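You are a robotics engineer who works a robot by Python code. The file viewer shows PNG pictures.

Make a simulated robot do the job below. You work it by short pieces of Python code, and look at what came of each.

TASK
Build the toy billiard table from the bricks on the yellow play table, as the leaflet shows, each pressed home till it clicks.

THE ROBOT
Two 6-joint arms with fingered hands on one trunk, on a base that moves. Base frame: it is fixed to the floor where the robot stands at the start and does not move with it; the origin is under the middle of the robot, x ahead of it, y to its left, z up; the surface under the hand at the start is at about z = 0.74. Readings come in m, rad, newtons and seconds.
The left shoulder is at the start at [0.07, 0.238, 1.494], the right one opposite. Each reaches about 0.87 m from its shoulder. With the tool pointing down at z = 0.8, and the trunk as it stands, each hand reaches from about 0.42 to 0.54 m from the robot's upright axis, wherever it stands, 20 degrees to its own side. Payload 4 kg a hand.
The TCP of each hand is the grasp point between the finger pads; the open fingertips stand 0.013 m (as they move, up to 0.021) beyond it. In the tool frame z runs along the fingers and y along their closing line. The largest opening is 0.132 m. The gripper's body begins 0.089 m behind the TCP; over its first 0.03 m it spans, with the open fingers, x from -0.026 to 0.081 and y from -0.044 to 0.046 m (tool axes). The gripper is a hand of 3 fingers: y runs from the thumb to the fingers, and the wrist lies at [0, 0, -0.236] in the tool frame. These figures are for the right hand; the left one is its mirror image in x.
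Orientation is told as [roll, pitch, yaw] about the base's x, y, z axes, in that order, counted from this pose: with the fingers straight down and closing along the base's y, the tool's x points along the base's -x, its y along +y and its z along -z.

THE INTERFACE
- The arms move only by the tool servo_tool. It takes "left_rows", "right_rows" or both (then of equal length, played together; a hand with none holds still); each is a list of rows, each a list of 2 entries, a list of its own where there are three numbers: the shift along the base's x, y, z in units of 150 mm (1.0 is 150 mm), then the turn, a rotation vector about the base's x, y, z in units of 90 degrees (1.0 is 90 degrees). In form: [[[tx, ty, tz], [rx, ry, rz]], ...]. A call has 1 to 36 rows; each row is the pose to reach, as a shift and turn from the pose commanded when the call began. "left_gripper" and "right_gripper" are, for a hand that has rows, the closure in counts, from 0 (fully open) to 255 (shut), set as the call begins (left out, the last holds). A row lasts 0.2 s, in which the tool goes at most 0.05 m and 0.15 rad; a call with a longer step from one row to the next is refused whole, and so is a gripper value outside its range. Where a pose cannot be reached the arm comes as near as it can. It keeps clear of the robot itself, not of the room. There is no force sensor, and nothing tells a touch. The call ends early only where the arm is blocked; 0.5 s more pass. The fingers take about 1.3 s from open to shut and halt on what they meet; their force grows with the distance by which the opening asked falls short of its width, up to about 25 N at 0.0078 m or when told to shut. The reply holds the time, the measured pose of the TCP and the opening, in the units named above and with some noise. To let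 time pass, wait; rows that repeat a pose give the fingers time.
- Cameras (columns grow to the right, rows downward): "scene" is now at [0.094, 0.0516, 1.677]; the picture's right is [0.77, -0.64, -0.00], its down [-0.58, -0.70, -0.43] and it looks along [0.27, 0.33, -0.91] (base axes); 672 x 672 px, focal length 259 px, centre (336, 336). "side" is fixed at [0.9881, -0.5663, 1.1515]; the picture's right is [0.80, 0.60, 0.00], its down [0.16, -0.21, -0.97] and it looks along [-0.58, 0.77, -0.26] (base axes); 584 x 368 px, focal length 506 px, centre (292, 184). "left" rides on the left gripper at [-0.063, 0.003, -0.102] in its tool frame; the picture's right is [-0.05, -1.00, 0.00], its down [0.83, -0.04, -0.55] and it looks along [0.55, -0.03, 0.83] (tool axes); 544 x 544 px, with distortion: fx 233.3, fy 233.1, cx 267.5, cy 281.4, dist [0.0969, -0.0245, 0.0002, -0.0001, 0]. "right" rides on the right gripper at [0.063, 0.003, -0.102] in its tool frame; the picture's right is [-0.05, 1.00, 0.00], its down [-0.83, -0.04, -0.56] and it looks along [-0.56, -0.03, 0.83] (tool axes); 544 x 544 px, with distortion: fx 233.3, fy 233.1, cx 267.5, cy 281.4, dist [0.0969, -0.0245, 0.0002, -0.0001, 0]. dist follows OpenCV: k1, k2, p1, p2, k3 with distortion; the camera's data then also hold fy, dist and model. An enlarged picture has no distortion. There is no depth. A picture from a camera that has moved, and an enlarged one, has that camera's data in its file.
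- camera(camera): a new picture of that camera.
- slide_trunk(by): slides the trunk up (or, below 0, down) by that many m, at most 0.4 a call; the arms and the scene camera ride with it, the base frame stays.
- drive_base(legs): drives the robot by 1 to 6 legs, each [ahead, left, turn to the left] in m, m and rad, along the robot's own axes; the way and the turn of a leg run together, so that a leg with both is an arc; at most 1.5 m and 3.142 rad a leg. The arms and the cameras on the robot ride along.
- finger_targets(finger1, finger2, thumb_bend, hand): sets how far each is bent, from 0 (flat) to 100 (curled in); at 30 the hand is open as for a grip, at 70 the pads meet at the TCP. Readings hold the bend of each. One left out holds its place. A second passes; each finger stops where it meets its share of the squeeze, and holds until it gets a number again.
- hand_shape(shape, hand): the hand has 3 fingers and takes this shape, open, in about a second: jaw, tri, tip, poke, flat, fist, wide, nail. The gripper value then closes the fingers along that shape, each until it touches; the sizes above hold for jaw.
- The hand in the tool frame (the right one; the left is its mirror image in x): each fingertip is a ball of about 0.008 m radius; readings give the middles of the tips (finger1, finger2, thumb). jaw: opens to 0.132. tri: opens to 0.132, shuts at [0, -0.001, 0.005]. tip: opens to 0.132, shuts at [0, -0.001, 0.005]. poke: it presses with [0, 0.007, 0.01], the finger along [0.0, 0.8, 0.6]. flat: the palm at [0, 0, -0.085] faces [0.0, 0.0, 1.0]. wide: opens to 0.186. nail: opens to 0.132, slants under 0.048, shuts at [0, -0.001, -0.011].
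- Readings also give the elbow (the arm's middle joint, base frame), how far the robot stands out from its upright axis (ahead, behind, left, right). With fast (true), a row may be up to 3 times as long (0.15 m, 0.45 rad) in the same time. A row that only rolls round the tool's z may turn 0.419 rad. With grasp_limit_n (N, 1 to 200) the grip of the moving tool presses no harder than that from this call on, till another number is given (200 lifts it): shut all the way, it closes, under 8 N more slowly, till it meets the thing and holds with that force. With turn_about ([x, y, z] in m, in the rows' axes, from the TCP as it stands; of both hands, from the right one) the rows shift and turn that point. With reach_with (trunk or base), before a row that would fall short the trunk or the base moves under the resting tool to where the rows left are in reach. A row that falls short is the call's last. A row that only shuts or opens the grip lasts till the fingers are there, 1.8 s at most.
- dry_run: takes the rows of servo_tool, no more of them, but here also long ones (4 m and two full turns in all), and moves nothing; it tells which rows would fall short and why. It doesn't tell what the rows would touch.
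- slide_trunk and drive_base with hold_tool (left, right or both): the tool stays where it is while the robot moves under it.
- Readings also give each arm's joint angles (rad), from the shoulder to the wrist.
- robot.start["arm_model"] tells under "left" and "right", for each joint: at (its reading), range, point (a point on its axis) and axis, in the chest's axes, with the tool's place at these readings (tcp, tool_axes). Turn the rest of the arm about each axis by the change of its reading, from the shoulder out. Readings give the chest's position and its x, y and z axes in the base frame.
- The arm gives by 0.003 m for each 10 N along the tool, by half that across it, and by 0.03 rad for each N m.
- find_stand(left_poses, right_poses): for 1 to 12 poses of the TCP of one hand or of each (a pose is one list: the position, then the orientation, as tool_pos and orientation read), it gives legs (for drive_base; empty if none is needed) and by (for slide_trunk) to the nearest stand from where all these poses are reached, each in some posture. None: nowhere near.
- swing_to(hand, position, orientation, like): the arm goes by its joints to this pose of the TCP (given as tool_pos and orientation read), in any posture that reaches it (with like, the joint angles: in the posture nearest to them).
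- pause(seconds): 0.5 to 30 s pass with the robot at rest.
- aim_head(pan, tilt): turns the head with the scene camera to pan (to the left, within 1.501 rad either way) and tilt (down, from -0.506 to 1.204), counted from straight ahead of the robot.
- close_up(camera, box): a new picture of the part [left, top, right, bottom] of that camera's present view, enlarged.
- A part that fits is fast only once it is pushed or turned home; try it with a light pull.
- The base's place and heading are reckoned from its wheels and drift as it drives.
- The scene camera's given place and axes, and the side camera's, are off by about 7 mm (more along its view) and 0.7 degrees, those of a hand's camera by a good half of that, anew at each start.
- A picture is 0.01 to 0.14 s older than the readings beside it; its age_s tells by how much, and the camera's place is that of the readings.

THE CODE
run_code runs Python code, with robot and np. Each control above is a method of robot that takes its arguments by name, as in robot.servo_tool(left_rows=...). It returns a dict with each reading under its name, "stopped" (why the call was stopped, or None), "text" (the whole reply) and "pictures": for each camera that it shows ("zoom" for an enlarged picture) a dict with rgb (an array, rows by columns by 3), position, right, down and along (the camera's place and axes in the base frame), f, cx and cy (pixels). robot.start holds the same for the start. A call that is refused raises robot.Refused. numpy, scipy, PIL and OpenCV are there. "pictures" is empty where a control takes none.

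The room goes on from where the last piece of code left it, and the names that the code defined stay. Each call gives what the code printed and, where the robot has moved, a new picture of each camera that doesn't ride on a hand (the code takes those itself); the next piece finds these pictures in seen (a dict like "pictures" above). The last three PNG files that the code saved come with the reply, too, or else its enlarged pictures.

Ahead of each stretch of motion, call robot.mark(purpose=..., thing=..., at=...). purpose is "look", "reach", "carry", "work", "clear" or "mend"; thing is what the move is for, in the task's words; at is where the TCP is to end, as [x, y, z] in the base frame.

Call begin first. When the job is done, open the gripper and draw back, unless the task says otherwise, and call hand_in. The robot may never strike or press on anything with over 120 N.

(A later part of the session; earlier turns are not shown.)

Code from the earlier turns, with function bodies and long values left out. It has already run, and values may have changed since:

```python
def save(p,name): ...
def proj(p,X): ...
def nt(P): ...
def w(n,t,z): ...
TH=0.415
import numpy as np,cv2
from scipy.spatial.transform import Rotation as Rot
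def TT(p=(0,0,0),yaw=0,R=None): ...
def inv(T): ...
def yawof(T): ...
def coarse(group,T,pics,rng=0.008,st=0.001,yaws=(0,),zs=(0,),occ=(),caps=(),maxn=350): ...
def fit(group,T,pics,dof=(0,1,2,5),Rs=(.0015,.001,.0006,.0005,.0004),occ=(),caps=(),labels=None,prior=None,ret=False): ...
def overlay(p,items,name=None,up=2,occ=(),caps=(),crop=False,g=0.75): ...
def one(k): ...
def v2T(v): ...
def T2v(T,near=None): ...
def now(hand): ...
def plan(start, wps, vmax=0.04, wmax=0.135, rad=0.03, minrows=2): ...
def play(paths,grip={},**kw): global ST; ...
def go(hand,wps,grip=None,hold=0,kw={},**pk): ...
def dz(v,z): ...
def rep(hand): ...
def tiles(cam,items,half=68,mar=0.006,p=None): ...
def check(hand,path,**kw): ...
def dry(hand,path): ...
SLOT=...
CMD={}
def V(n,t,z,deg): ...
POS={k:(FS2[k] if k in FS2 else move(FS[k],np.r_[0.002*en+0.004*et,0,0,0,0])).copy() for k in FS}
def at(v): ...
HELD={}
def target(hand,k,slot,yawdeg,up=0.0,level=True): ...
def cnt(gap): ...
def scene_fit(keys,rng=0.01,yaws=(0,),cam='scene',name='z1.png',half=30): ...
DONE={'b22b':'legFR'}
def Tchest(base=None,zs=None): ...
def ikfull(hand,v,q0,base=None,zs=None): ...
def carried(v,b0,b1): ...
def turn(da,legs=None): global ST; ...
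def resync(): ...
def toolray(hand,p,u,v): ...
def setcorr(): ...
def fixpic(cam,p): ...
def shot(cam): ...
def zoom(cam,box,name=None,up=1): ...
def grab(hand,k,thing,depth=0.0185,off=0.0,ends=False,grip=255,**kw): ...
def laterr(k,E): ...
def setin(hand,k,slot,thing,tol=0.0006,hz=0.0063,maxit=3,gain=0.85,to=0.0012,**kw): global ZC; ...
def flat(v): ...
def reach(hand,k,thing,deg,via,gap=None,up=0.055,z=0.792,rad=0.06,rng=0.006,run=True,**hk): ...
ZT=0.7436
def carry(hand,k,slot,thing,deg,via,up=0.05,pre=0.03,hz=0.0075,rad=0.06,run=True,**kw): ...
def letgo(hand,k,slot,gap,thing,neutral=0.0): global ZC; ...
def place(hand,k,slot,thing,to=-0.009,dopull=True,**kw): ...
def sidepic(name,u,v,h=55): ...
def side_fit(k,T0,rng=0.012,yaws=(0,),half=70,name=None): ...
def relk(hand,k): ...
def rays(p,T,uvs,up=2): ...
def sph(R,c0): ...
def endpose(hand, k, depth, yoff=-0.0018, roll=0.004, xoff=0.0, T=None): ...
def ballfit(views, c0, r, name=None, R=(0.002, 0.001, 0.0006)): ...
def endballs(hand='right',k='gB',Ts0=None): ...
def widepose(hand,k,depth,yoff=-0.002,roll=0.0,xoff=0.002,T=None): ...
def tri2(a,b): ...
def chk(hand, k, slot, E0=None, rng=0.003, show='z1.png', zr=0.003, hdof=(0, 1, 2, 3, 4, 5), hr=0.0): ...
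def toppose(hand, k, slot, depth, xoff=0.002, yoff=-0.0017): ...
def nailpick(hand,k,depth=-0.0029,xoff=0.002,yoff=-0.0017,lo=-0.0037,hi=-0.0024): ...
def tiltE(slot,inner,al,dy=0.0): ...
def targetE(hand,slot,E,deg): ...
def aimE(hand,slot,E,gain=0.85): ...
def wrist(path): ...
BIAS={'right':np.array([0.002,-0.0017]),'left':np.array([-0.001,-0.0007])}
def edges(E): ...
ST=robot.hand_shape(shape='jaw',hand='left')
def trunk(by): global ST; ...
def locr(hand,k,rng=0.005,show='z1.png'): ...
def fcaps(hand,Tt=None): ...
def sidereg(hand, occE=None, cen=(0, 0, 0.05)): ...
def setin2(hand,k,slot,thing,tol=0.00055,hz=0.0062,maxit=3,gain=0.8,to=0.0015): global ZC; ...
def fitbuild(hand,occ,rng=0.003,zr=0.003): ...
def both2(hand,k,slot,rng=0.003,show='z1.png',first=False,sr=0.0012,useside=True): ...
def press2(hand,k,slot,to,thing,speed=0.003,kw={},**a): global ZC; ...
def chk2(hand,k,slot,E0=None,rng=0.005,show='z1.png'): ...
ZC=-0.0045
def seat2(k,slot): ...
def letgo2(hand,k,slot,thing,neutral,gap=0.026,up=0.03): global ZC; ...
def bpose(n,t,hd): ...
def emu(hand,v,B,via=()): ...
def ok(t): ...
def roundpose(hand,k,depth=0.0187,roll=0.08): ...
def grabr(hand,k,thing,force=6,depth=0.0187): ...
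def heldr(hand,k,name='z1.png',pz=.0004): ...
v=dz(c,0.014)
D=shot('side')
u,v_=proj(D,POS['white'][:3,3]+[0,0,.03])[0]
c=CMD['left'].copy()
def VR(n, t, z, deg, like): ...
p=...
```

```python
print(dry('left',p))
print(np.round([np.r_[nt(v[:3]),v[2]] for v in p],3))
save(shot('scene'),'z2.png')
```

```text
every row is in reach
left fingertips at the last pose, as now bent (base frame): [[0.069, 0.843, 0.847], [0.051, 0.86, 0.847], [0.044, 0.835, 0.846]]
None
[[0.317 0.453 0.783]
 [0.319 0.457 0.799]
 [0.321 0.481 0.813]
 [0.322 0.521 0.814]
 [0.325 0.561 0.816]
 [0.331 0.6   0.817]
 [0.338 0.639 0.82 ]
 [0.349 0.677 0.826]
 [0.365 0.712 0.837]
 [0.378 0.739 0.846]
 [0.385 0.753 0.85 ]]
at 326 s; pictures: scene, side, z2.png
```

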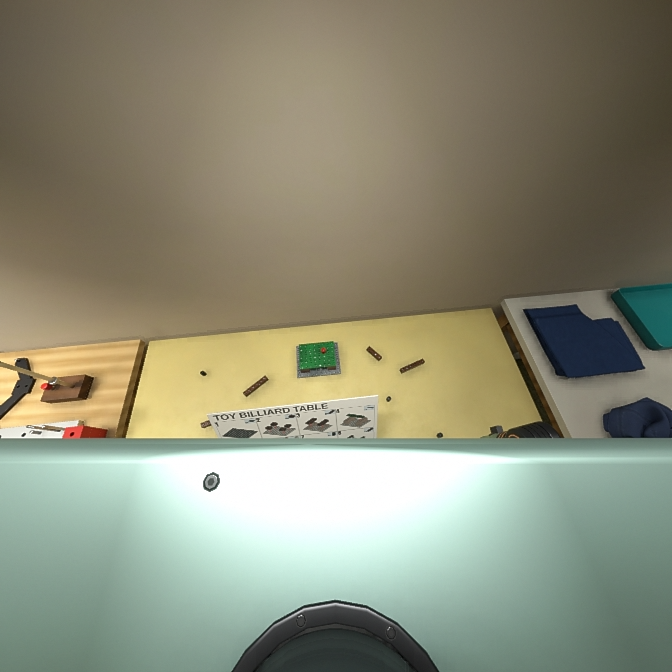

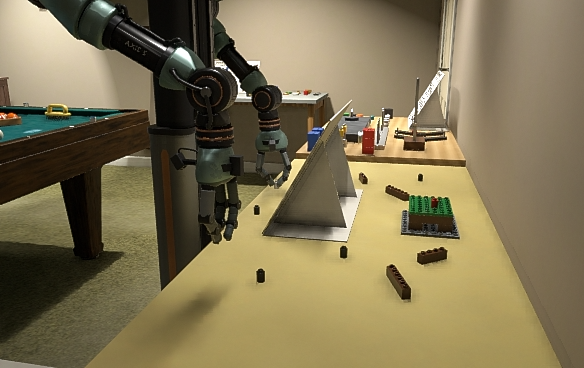

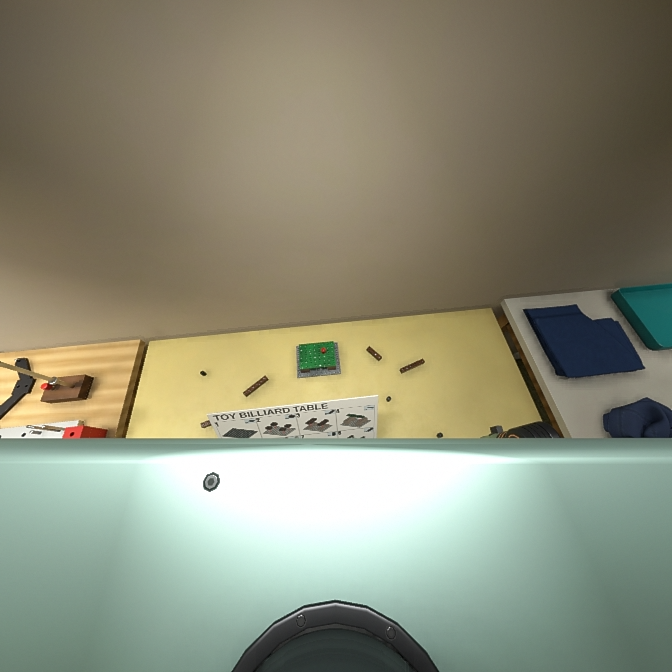

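```python
robot.mark(purpose="carry",thing="white round brick",at=at(target('left','white','white',-89,0)))
play({'left':p});rep('left')
turn(np.radians(-22));resync()
heldr('left','white')
o=scene_fit(['plate','k3'],rng=0.016,name='z2.png')
```

```text
left nt [0.378 0.738] z 0.8444 yaw -67.0 meas-cmd mm [ -0.13 -16.98  -5.63] mrad [11.5  7.7  0. ] gap 0.0062 tips [[-0.012, 0.0117, 0.0048], [0.0121, 0.0121, 0.0053], [-0.0001, -0.01, 0.0042]] q [-1.161, 0.99, 0.0, 1.726, 0.606, -0.456, 0.894] zs 1.4643
left meas-carried [ -1.9 -17.6  -4.1  10.2   8.    0.2]
right meas-carried [ 4.8 -1.  -0.8 -5.2 -7.8  0.3]
base [0.254 0.246] heading -27.3 zs 1.4643
left resync [ 0.   0.  -4.1 10.2  8.   0. ] reading-cam [-0.4 -0.4 -0.3]
right resync [ 0.   0.  -0.8 -5.2 -7.8  0. ] reading-cam [ 0.4 -0.2 -0.6]
in hand [-1.97  3.29 18.48] [49. 49.] 2.42 {'n': 91, 'N': 91, 'sg': 0.93, 'sd': [0.13, 0.19, 0.3, 5.68, 5.4, 0.0]}
scene plate [0.7358 0.2686] z 0.7428 yaw 90.44 tilt [0. 0.] vs POS nt [-0.007 -0.004] 1.88 5193 5349 0.73
scene k3 [0.7191 0.6844] z 0.7428 yaw 0.00 tilt [0. 0.] vs POS nt [-0.005 -0.006] 3.57 154 157 0.94
at 331 s; pictures: scene, side, z1.png, z2.png
```

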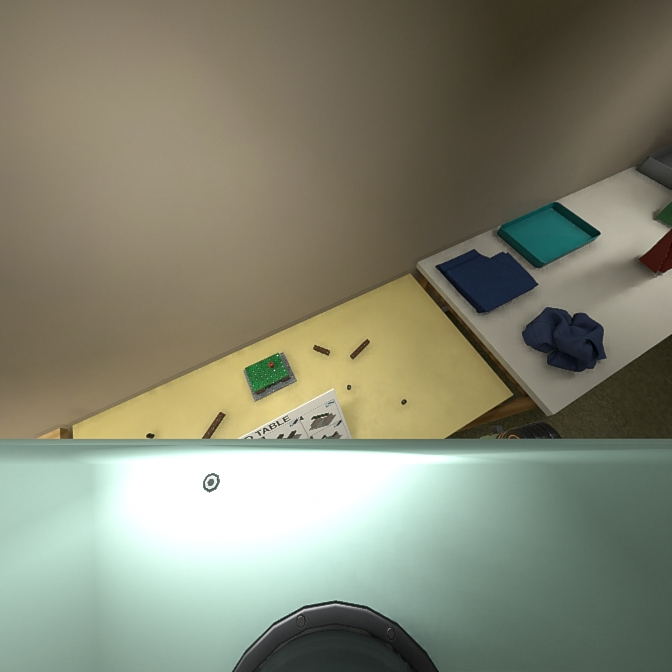

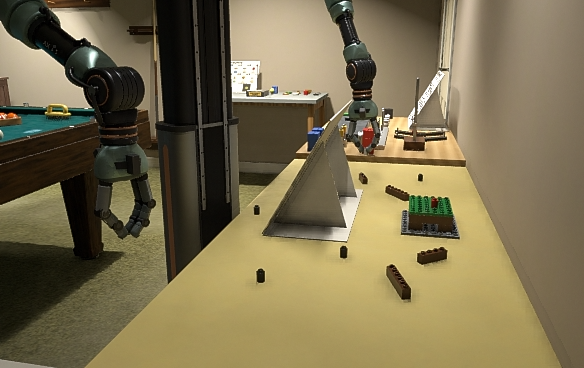

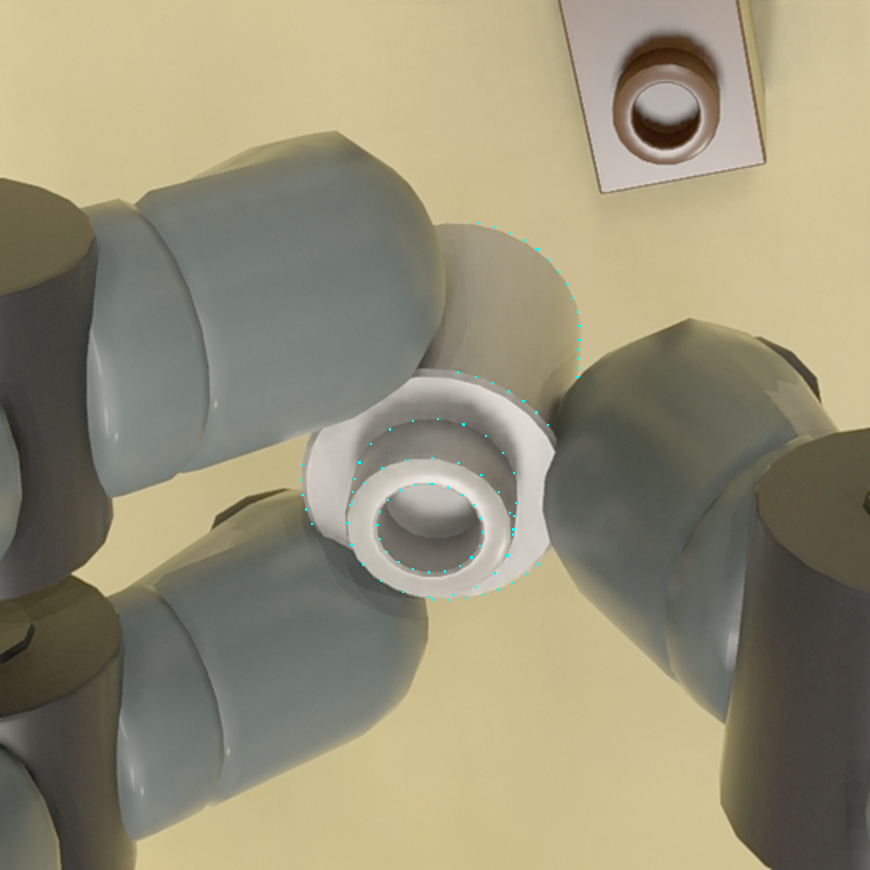

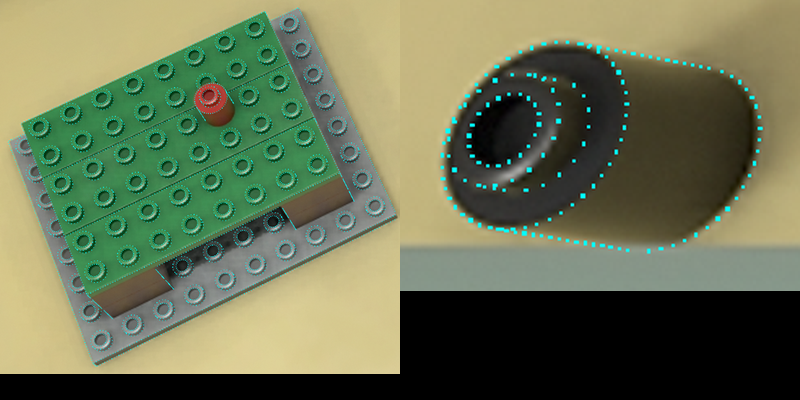

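```python
CMD['left'][2]=now('left')[2,3]
POS['plate']=TT(w(0.7415,0.274,ZT),yawof(POS['plate']))
c=CMD['left'].copy();print(nt(c[:3]),c[2],np.degrees(c[5]-TH))
v=target('left','white','white',-89,up=0.009);print(nt(v[:3]),v)
p=plan(c,[VR(0.70,0.56,0.865,-89,v),dz(v,0.035),(v,0.008)],rad=0.05);check('left',wrist(p));dry('left',p)
print(np.round([np.r_[nt(x[:3]),x[2]] for x in p],3))
```

```text
[0.55  0.658] 0.845882280432805 -88.59005949862026
[0.729 0.299] [ 0.5466844   0.56715436  0.82217084  0.0486814   0.0489141  -1.13834303]
check left rows 17 ik err 0.000 arm clr 0.041 hand clr 0.029 qmin [-1.12  0.03  1.42] qmax [-0.03  1.01  1.74]
every row is in reach
left fingertips at the last pose, as now bent (base frame): [[0.563, 0.561, 0.816], [0.553, 0.583, 0.817], [0.538, 0.563, 0.817]]
[[0.562 0.649 0.847]
 [0.588 0.633 0.851]
 [0.619 0.612 0.855]
 [0.651 0.592 0.859]
 [0.68  0.568 0.862]
 [0.7   0.536 0.864]
 [0.707 0.499 0.863]
 [0.711 0.461 0.862]
 [0.715 0.423 0.861]
 [0.719 0.386 0.86 ]
 [0.723 0.348 0.859]
 [0.728 0.311 0.857]
 [0.729 0.299 0.847]
 [0.729 0.299 0.839]
 [0.729 0.299 0.831]
 [0.729 0.299 0.825]
 [0.729 0.299 0.822]]
at 331 s; pictures: scene, side
```

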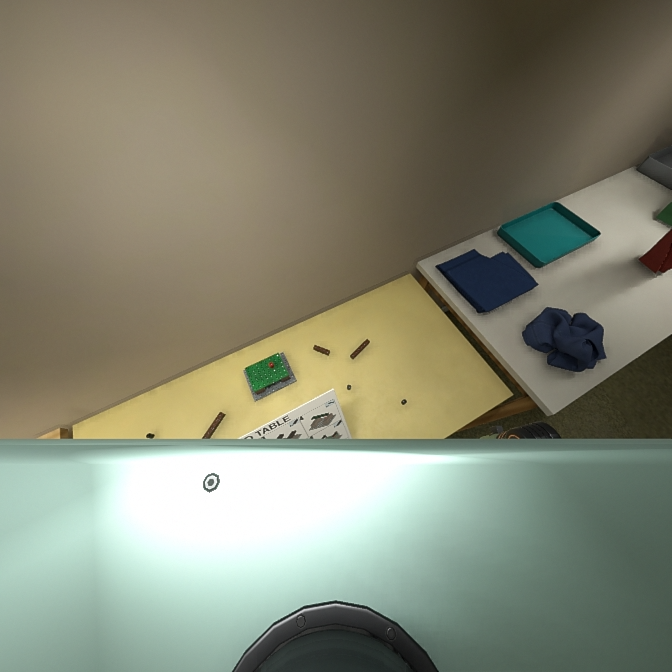

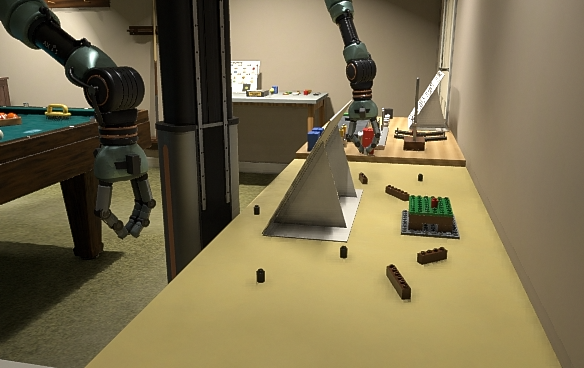

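```python
p=plan(c,[VR(0.715,0.62,0.865,-89,v),dz(v,0.035),(v,0.008)],rad=0.06);check('left',wrist(p));dry('left',p)
robot.mark(purpose="carry",thing="white round brick",at=at(dz(v,-0.009)))
play({'left':np.vstack([p,p[-1:],p[-1:]])});print(ST['stopped']);rep('left')
E=both2('left','white','white',rng=0.006,first=True)
```

```text
check left rows 18 ik err 0.000 arm clr 0.041 hand clr 0.040 qmin [-1.12  0.03  1.42] qmax [-0.03  1.04  1.71]
every row is in reach
left fingertips at the last pose, as now bent (base frame): [[0.563, 0.561, 0.816], [0.553, 0.583, 0.817], [0.538, 0.563, 0.817]]
None
left nt [0.729 0.3  ] z 0.8218 yaw -88.8 meas-cmd mm [-0.03  1.52 -0.32] mrad [8.  8.1 2.8] gap 0.0048 tips [[-0.012, 0.0117, 0.0048], [0.0123, 0.0125, 0.005], [-0.0004, -0.0114, 0.0057]] q [-0.045, 0.021, 0.0, 1.436, -0.058, -1.367, 0.506] zs 1.4637
plate [0.7419 0.2739] z 0.7443 yaw 90.68 tilt [3.9 1.2] moved [0.4  0.08 0.7 ] 2923 3014 0.84
  side reg [0.736  0.2626] z 0.7434 yaw 90.21 tilt [ 1.  -2.3] 4272 4748 0.64
  ==> two views: xyz mm [ 1.85 -0.29  7.44] tilt [-10.1  16. ] held [-1.69  3.58 19.08] [48. 44.] score 2.29 314 362 0.66 meas-cmd [-0.   1.5 -0.3]
at 336 s; pictures: scene, side, z1.png
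```

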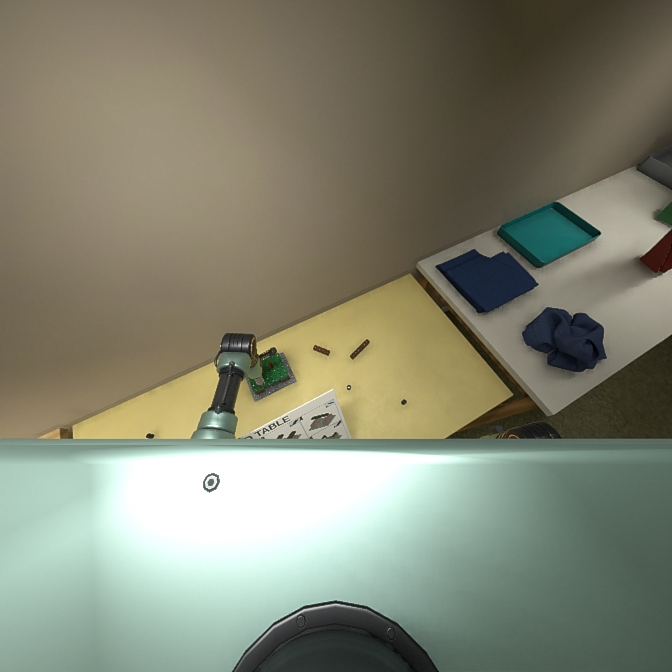

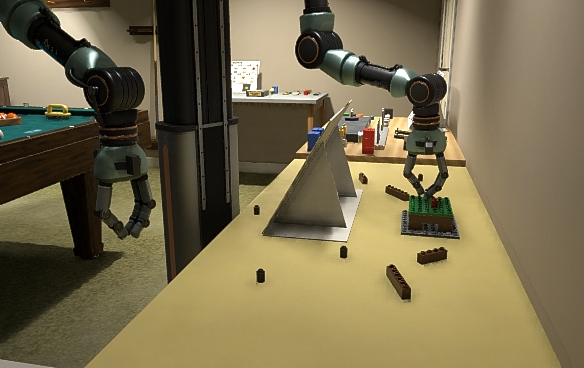

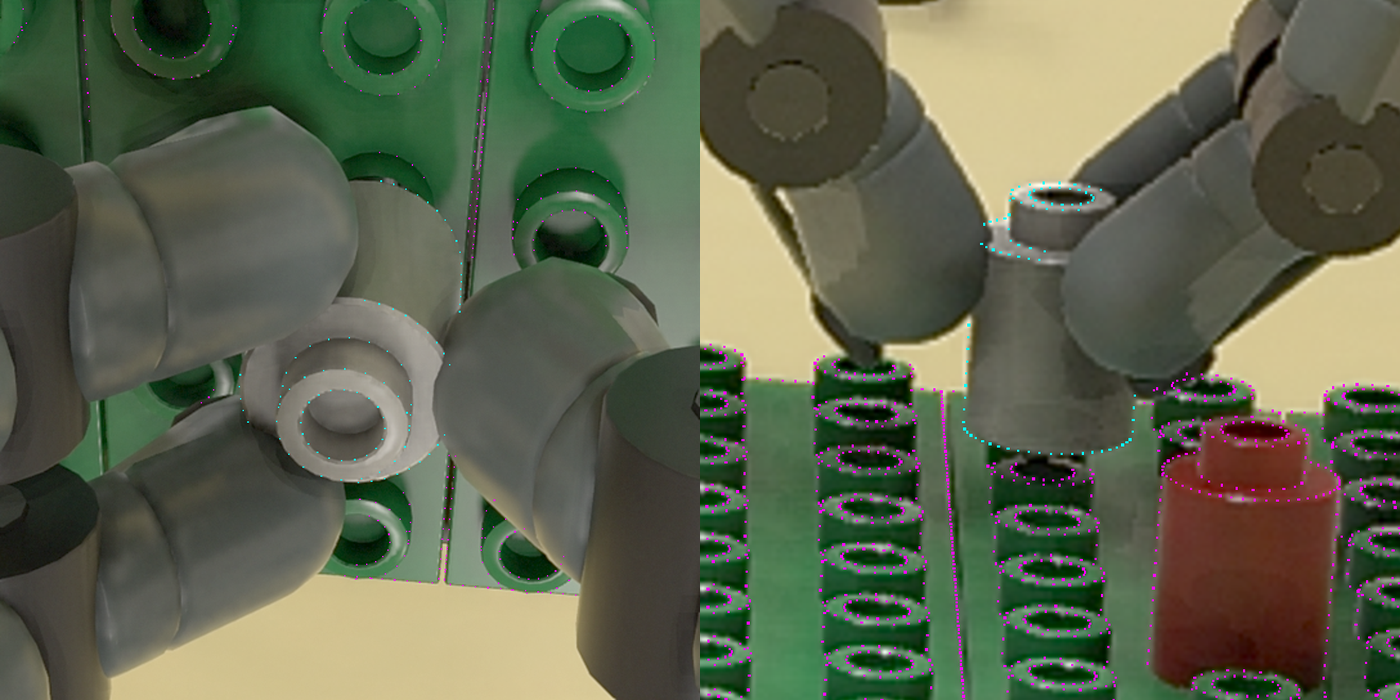

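```python
r=setin2('left','white','white','white round brick');print(r,ZC)
```

```text
plate [0.7416 0.2739] z 0.7432 yaw 90.61 tilt [2.8 0. ] moved [-0.27 -0.13 -1.06] 2834 2920 0.82
  side reg [0.736  0.2626] z 0.7434 yaw 90.21 tilt [ 0.9 -2.2] 4224 4760 0.66
  ==> two views: xyz mm [ 0.65 -0.34  7.14] tilt [-16.5   9.3] held [-1.47  3.63 19.06] [39. 38.] score 2.55 322 357 0.85 meas-cmd [-0.1  1.4 -0.5]
plate [0.7396 0.2739] z 0.7449 yaw 90.72 tilt [3.6 0.5] moved [-1.86 -0.82  1.7 ] 2790 2869 0.82
  side reg [0.736  0.2626] z 0.7434 yaw 90.21 tilt [ 1.  -2.3] 4184 4698 0.65
  ==> two views: xyz mm [-0.62 -0.84  5.65] tilt [4.7 7.6] held [-1.53  3.95 19.24] [45. 31.] score 2.48 313 345 0.81 meas-cmd [-1.2  0.2  0.8]
plate [0.7416 0.274 ] z 0.7438 yaw 90.64 tilt [2.3 1.3] moved [ 1.81  0.94 -1.17] 2820 2889 0.8
  side reg [0.736  0.2627] z 0.7434 yaw 90.21 tilt [ 0.9 -2.4] 4206 4712 0.66
  ==> two views: xyz mm [ 0.16 -0.2   6.08] tilt [3.5 3.2] held [-1.54  3.87 19.16] [44. 34.] score 2.51 315 343 0.78 meas-cmd [ 0.4  1.5 -0.6]
plate [0.7413 0.2736] z 0.7438 yaw 90.63 tilt [2.4 0.4] moved [-0.09 -0.46 -0.  ] 2729 2814 0.8
  side reg [0.736  0.2627] z 0.7433 yaw 90.20 tilt [ 0.8 -2.5] 4149 4628 0.66
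  ==> two views: xyz mm [0.11 0.04 3.13] tilt [-19.9  -2.8] held [-1.19  3.91 18.99] [26. 33.] score 2.08 300 338 0.94 meas-cmd [0.4 0.7 0.9]
True 0.0015
at 340 s; pictures: scene, side, z1.png
```

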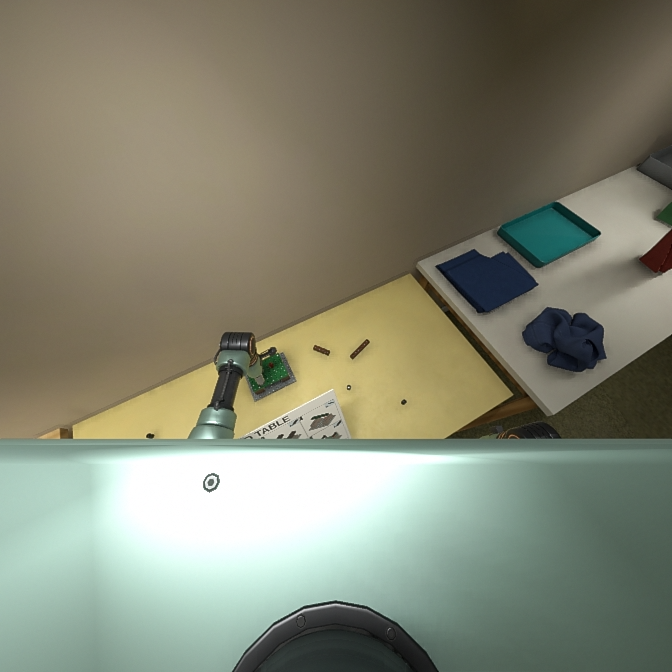

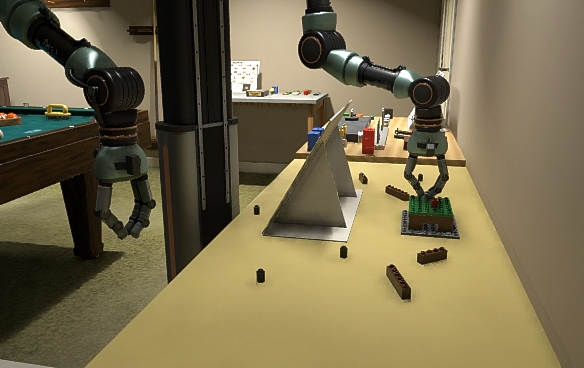

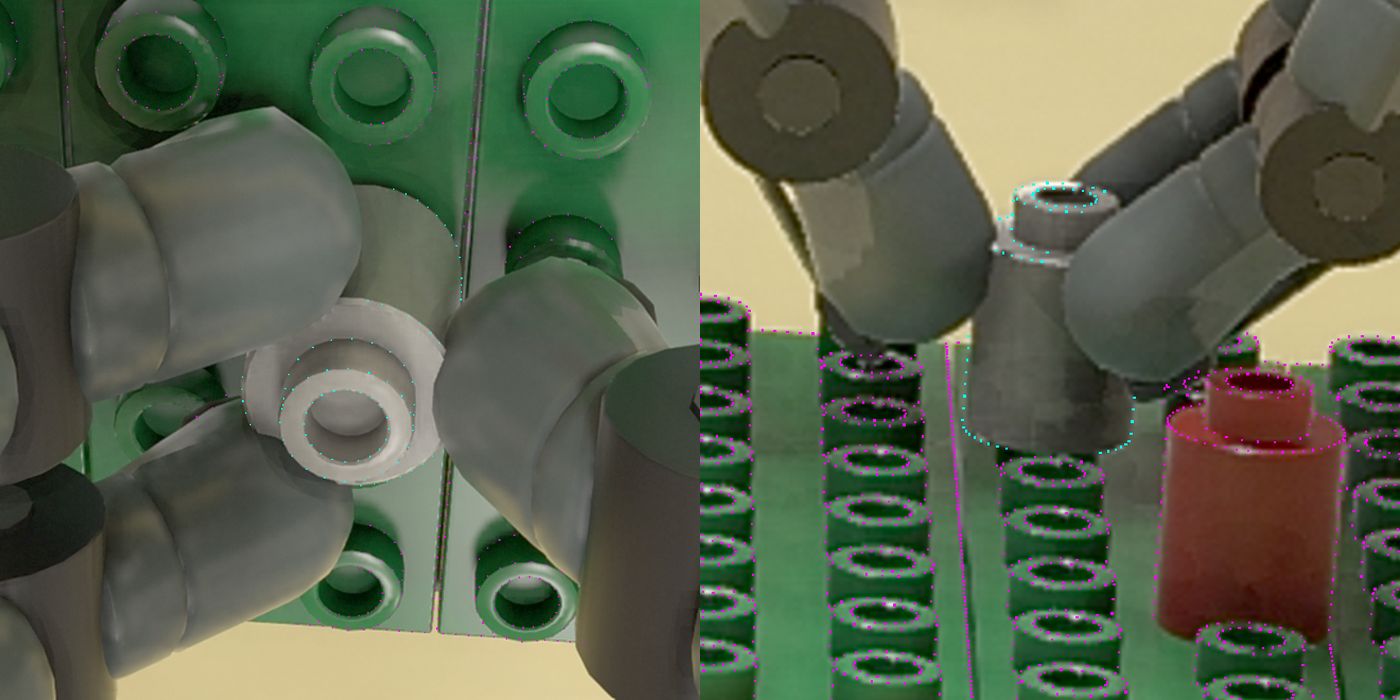

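```python
E=press2('left','white','white',-0.006,'white round brick',kw=dict(grasp_limit_n=8));seat2('white','white');rep('left')
```

```text
plate [0.7414 0.2729] z 0.7446 yaw 90.69 tilt [2.3 1.7] moved [ 0.31 -0.62  0.79] 2652 2721 0.83
  side reg [0.736  0.2627] z 0.7433 yaw 90.20 tilt [ 0.9 -2.6] 4101 4568 0.65
  ==> two views: xyz mm [-0.07 -0.14 -0.07] tilt [4.  9.1] held [-1.64  4.21 17.1 ] [49. 24.] score 1.87 268 308 0.67 meas-cmd [0.4 0.4 4.1]
  seat z -0.08 mm 65 1.01 |  seat z -0.15 mm 41 0.89 |
left nt [0.729 0.298] z 0.8127 yaw -88.9 meas-cmd mm [0.38 0.4  4.05] mrad [11.1  8.9  2.5] gap 0.0064 tips [[-0.0118, 0.0109, 0.0041], [0.0128, 0.0105, 0.0042], [0.0001, -0.0106, 0.004]] q [-0.017, 0.031, 0.0, 1.375, -0.021, -1.353, 0.499] zs 1.4634
at 341 s; pictures: scene, side, z1.png
```

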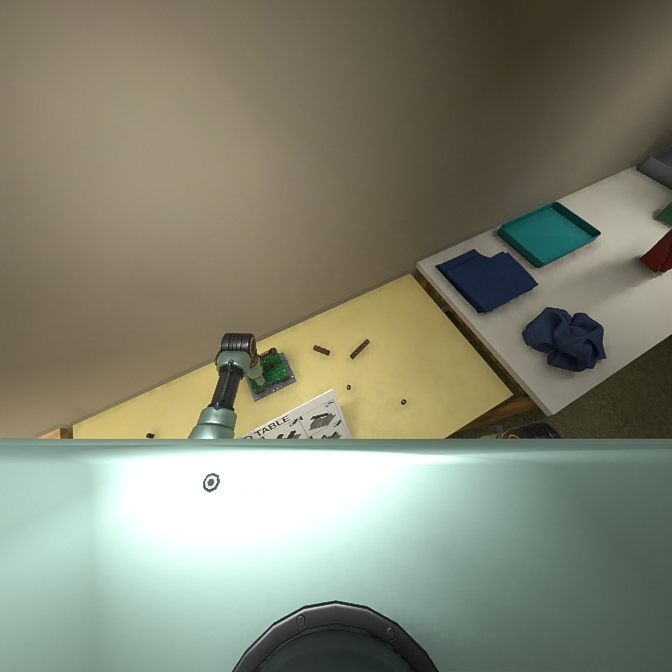

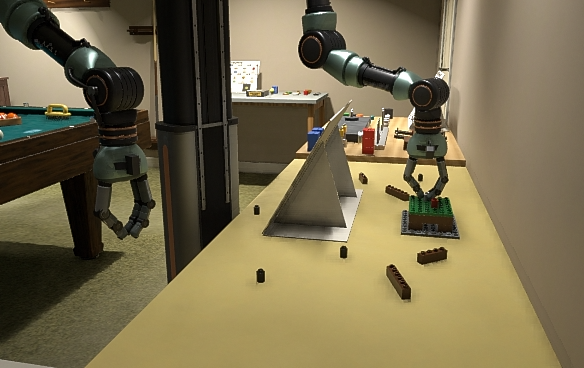

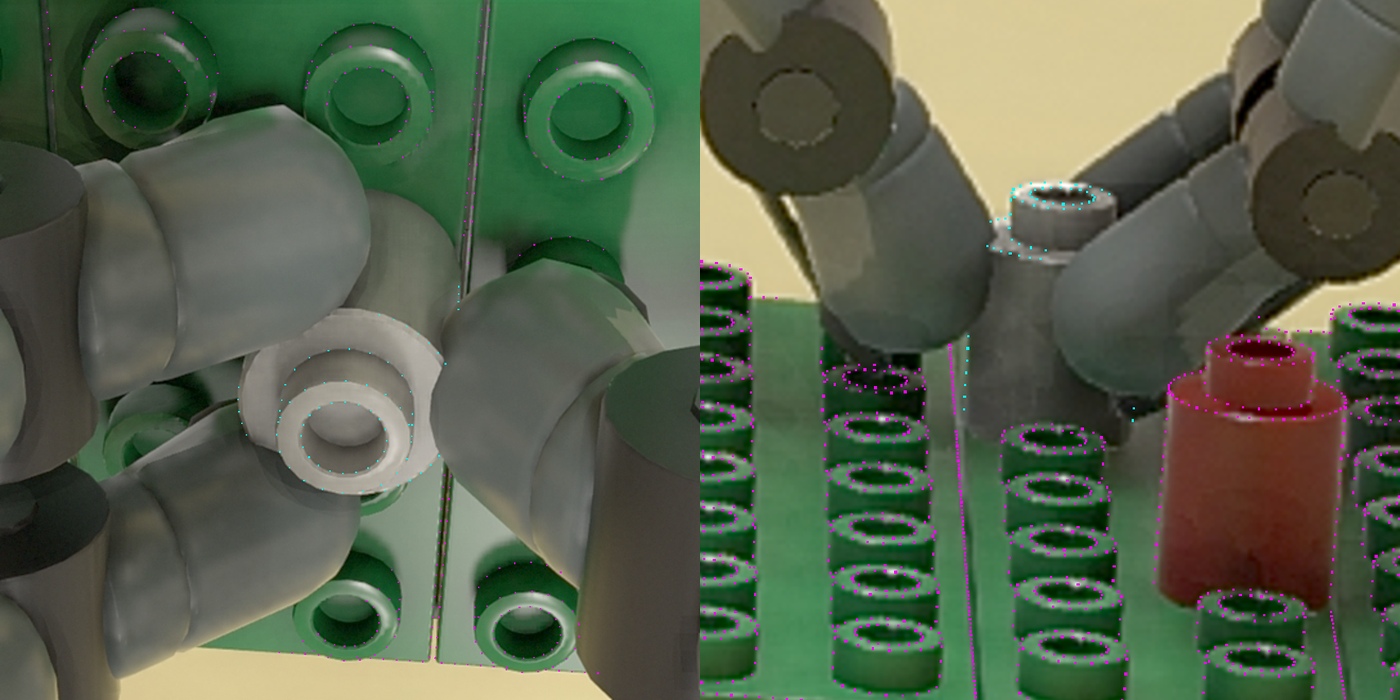

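```python
E=press2('left','white','white',0.0002,'white round brick',speed=0.004);seat2('white','white');rep('left')
```

```text
plate [0.7403 0.273 ] z 0.7441 yaw 90.74 tilt [ 3.5 -2.7] moved [-0.96 -0.4  -0.48] 2667 2742 0.81
  side reg [0.7352 0.2631] z 0.7435 yaw 90.39 tilt [ 0.9 -5.4] 4120 4575 0.66
  ==> two views: xyz mm [-0.13 -0.1  -0.01] tilt [6.1 7.6] held [-1.68  4.35 18.26] [46. 21.] score 1.93 250 304 0.74 meas-cmd [-0.5 -0.3 -1.3]
  seat z -0.02 mm 65 0.9 |  seat z -0.07 mm 37 0.8 |
left nt [0.727 0.297] z 0.8136 yaw -89.1 meas-cmd mm [-0.52 -0.29 -1.28] mrad [ 5.7  8.4 -0.3] gap 0.0062 tips [[-0.0117, 0.01, 0.0056], [0.0128, 0.0105, 0.0042], [0.0001, -0.0106, 0.004]] q [-0.024, 0.03, 0.0, 1.389, -0.023, -1.365, 0.499] zs 1.464
at 342 s; pictures: scene, side, z1.png
```

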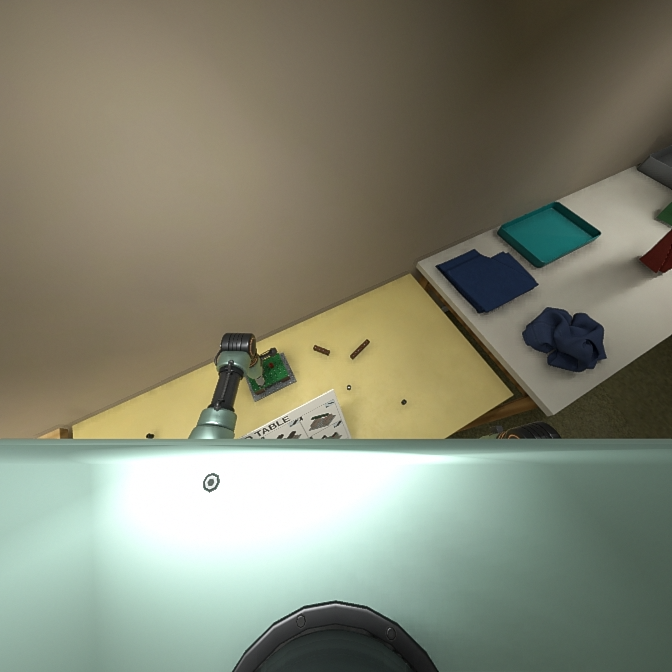

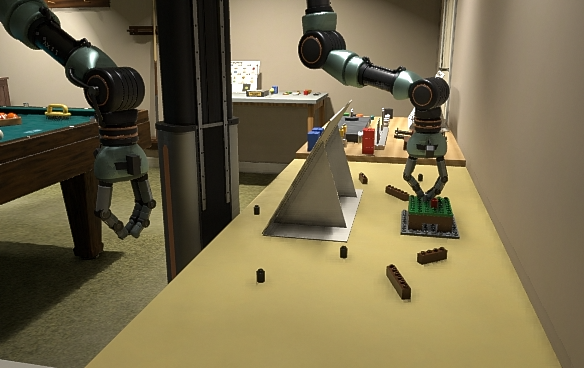

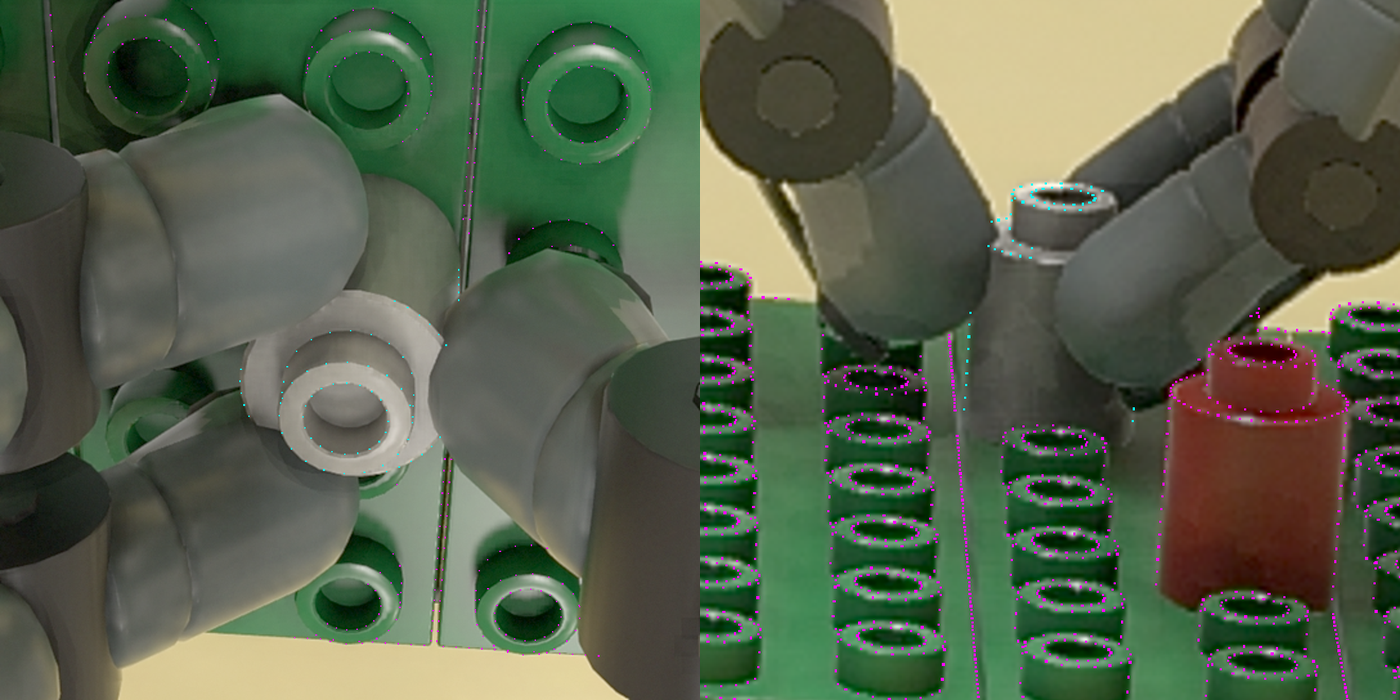

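```python
letgo2('left','white','white','white round brick',neutral=-0.0011,gap=0.028,up=0.035);rep('left')
Tb=fitbuild('left',[],0.004)
POS['k3']=TT(w(0.7243,0.690,ZT))
c=CMD['left'].copy()
for deg in(-89,-60,-120):
    hv=V(0.7243,0.690,0.792,deg);hv[3:5]=Rot.from_rotvec([0,0,0]).as_rotvec()[:2]
    p=plan(c,[dz(hv,0.05),(hv,0.015),(dz(hv,-0.03),0.01)],rad=0.04);check('left',wrist(p));dry('left',p)
```

```text
left nt [0.73  0.298] z 0.8480 yaw -89.0 meas-cmd mm [ 1.25  1.   -0.55] mrad [ 6.5 10.3  0. ] gap 0.0304 tips [[-0.0114, 0.0234, 0.0047], [0.0123, 0.0233, 0.0052], [-0.0001, -0.0235, 0.0035]] q [-0.045, 0.035, 0.0, 1.525, -0.017, -1.477, 0.496] zs 1.4641
plate [0.7415 0.2734] z 0.7435 yaw 90.59 tilt [ 3.2 -0.2] moved [ 0.92  0.89 -0.61] 3914 4020 0.78
check left rows 18 ik err 0.000 arm clr 0.051 hand clr 0.122 qmin [-0.49  0.08  0.72] qmax [-0.06  0.92  1.59]
every row is in reach
left fingertips at the last pose, as now bent (base frame): [[0.412, 0.922, 0.756], [0.402, 0.944, 0.756], [0.365, 0.913, 0.757]]
check left rows 18 ik err 0.000 arm clr 0.051 hand clr 0.122 qmin [-0.49  0.08  0.72] qmax [-0.06  0.92  1.59]
every row is in reach
left fingertips at the last pose, as now bent (base frame): [[0.409, 0.935, 0.756], [0.39, 0.949, 0.756], [0.372, 0.905, 0.757]]
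check left rows 18 ik err 0.000 arm clr 0.051 hand clr 0.122 qmin [-0.49  0.08  0.72] qmax [-0.06  0.92  1.6 ]
every row is in reach
left fingertips at the last pose, as now bent (base frame): [[0.407, 0.909, 0.756], [0.41, 0.932, 0.756], [0.363, 0.926, 0.757]]
at 345 s; pictures: scene, side, 1946_zoom.png, 1947_zoom.png, 1948_zoom.png
```

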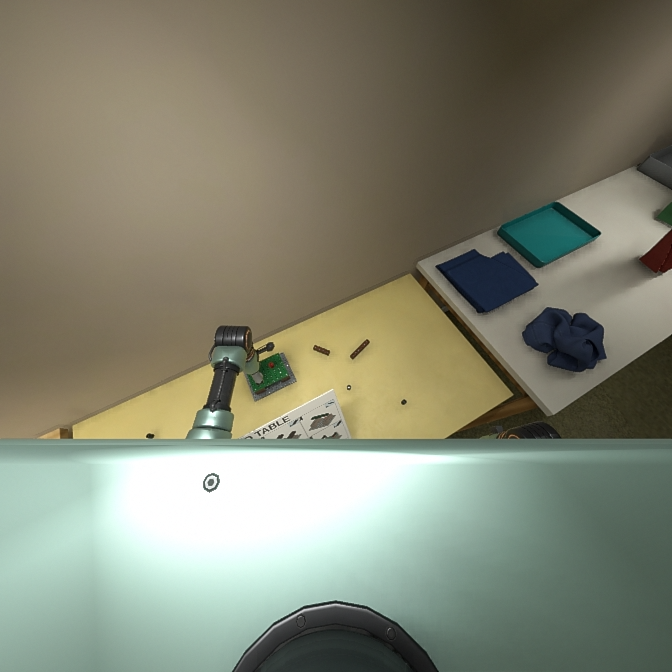

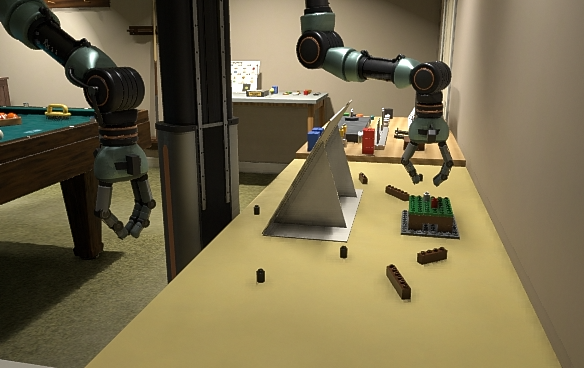

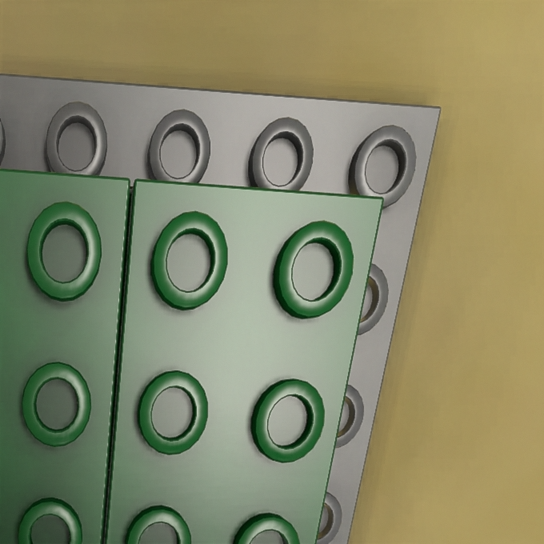

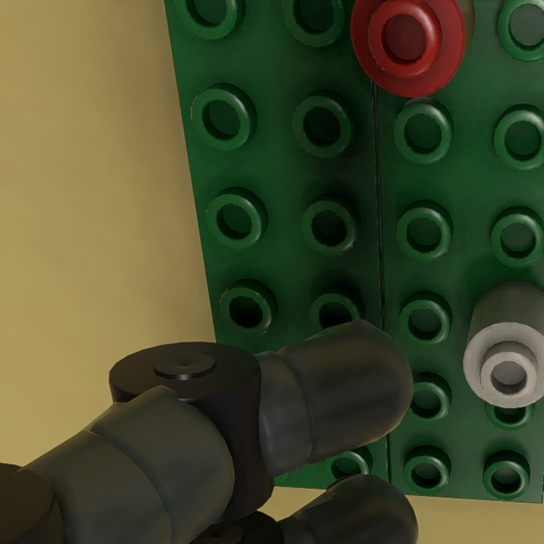

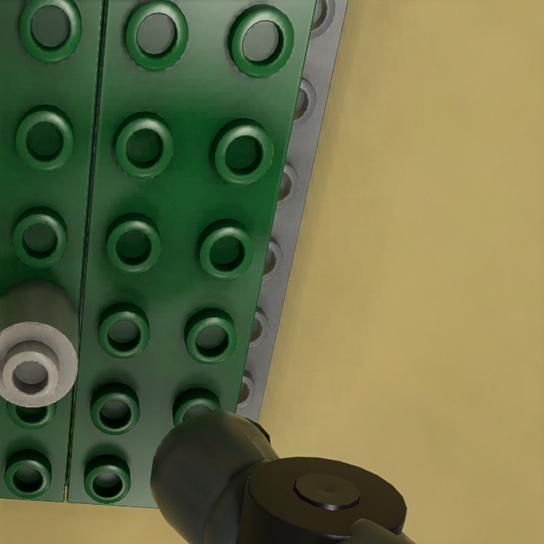

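```python
def reachr(hand,k,thing,deg,via=(),up=0.0,hov=0.03,gap=0.032,rad=0.05,run=True,rng=0.008,roll=0.08,pre=0.04):
    c=CMD[hand].copy();b=BIAS[hand];y=TH+np.radians(deg)
    T0=v2T(np.r_[0,0,0,0,0,y]);H=inv(T0)@TT(yaw=y);s=np.sign(H[0,0])
    R=Rot.from_rotvec([roll,0,0]).as_matrix()@np.diag([s,-s,-1.])
    g=T2v(TT([*POS[k][:2,3],ZT],y)@inv(TT([b[0],b[1]+0.002,0.0187],R=R)),y);v=dz(g,hov)
    p=plan(c,([(dz(c,up),0.025)] if up else [])+list(via)+[dz(v,pre),(v,0.015)],rad=rad);check(hand,wrist(p))
    if not run:dry(hand,np.vstack([p,g[None]]));return p
    robot.mark(purpose="reach",thing=thing,at=at(g))
    play({hand:np.vstack([p,p[-1:]])},{hand:None if gap is None else cnt(gap)});print(ST['stopped']);rep(hand)
    locr(hand,k,rng);relk(hand,k)
p=reachr('left','k3','black round brick',-89,run=False);print(np.round([np.r_[nt(x[:3]),x[2:5]] for x in p],3));print(roundpose('left','k3'))
```

```text
check left rows 14 ik err 0.000 arm clr 0.051 hand clr 0.112 qmin [-0.54  0.08  1.03] qmax [-0.06  0.9   1.6 ]
every row is in reach
left fingertips at the last pose, as now bent (base frame): [[0.409, 0.922, 0.758], [0.399, 0.944, 0.758], [0.362, 0.913, 0.755]]
[[0.728 0.313 0.848 0.022 0.033]
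 [0.727 0.344 0.847 0.027 0.03 ]
 [0.727 0.384 0.845 0.033 0.027]
 [0.726 0.423 0.843 0.039 0.023]
 [0.725 0.462 0.842 0.045 0.02 ]
 [0.725 0.501 0.84  0.051 0.017]
 [0.724 0.54  0.838 0.057 0.013]
 [0.723 0.579 0.837 0.063 0.01 ]
 [0.723 0.619 0.835 0.069 0.006]
 [0.722 0.658 0.834 0.075 0.003]
 [0.722 0.688 0.826 0.08  0.   ]
 [0.721 0.691 0.81  0.08  0.   ]
 [0.721 0.691 0.798 0.08  0.   ]
 [0.721 0.691 0.792 0.08  0.   ]]
[ 0.38073389  0.92206925  0.76268527  0.07347017 -0.01030786 -1.13923939]
at 345 s; pictures: scene, side
```

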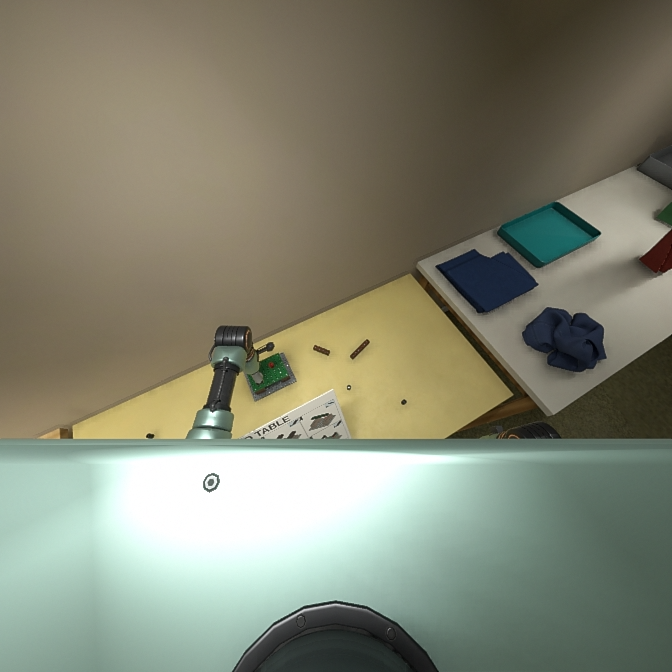

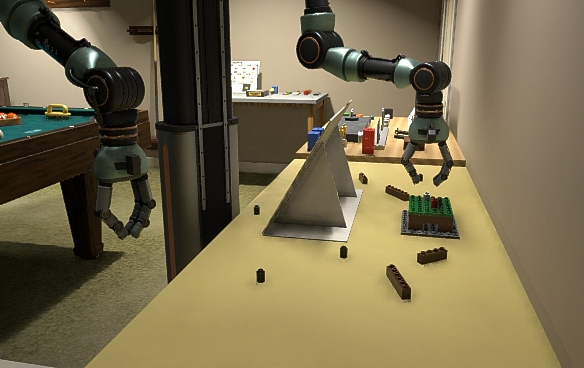

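```python
reachr('left','k3','black round brick',-89)
```

```text
check left rows 14 ik err 0.000 arm clr 0.051 hand clr 0.112 qmin [-0.54  0.08  1.03] qmax [-0.06  0.9   1.6 ]
None
left nt [0.722 0.692] z 0.7925 yaw -88.8 meas-cmd mm [0.04 0.79 0.39] mrad [ 8.4 10.8  2.9] gap 0.0346 tips [[-0.0122, 0.025, 0.0051], [0.0124, 0.0245, 0.0051], [0.0001, -0.026, 0.0038]] q [-0.421, 0.799, 0.0, 1.063, 1.052, -0.754, 0.021] zs 1.4637
k3 [0.725  0.6919] z 0.7436 yaw -23.78 tilt [0. 0.] moved [-0.1  2.1  0. ] 3.25 {'n': 155, 'N': 156, 'sg': 0.82, 'sd': [0.02, 0.03, 0.0, 0.0, 0.0, 0.0]}
  part in tool: mm [-0.31 -1.13 49.01] up mrad [10.8 88.3] yaw 64.98
at 348 s; pictures: scene, side, z1.png
```

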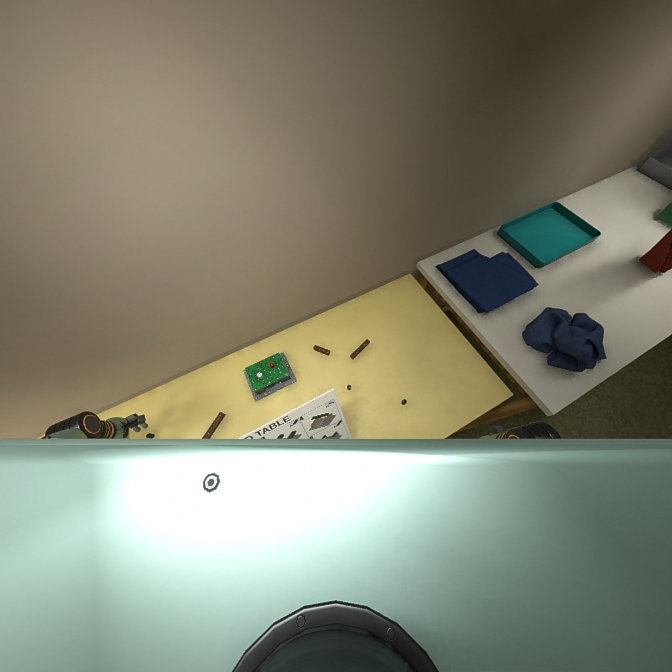

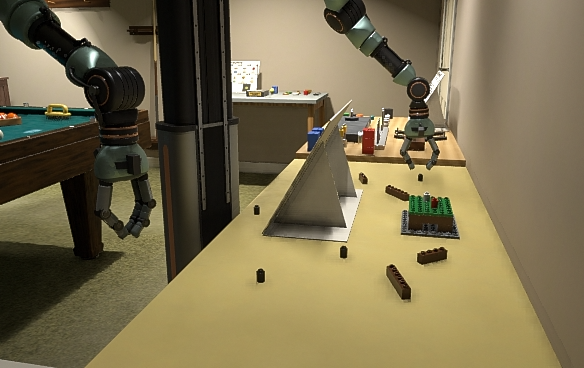

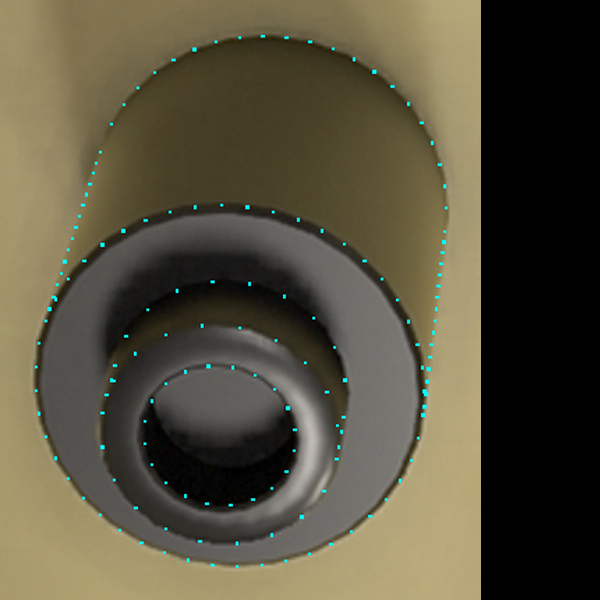

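```python
grabr('left','k3','black round brick',force=6,depth=0.0185)
```

```text
k3 [0.7243 0.6926] z 0.7436 yaw -23.78 tilt [0. 0.] moved [-0.9  0.3  0. ] 3.26 {'n': 153, 'N': 155, 'sg': 0.56, 'sd': [0.01, 0.02, 0.0, 0.0, 0.0, 0.0]}
  part in tool: mm [-0.07 -0.09 18.64] up mrad [-3.5 83.3] yaw 65.01
left nt [0.723 0.693] z 0.7624 yaw -88.9 meas-cmd mm [0.47 1.05 0.89] mrad [11.5  8.3  2.6] gap 0.0085 tips [[-0.013, 0.0114, 0.0047], [0.0121, 0.0112, 0.0052], [0.0001, -0.0136, 0.0042]] q [-0.276, 0.719, 0.0, 0.85, 1.068, -0.738, -0.155] zs 1.4637
in hand [-1.19  0.5  17.65] [-9. 64.] 2.43 {'n': 99, 'N': 102, 'sg': 1.24, 'sd': [0.15, 0.18, 0.26, 6.52, 7.04, 0.0]}
at 351 s; pictures: scene, side, z1.png
```

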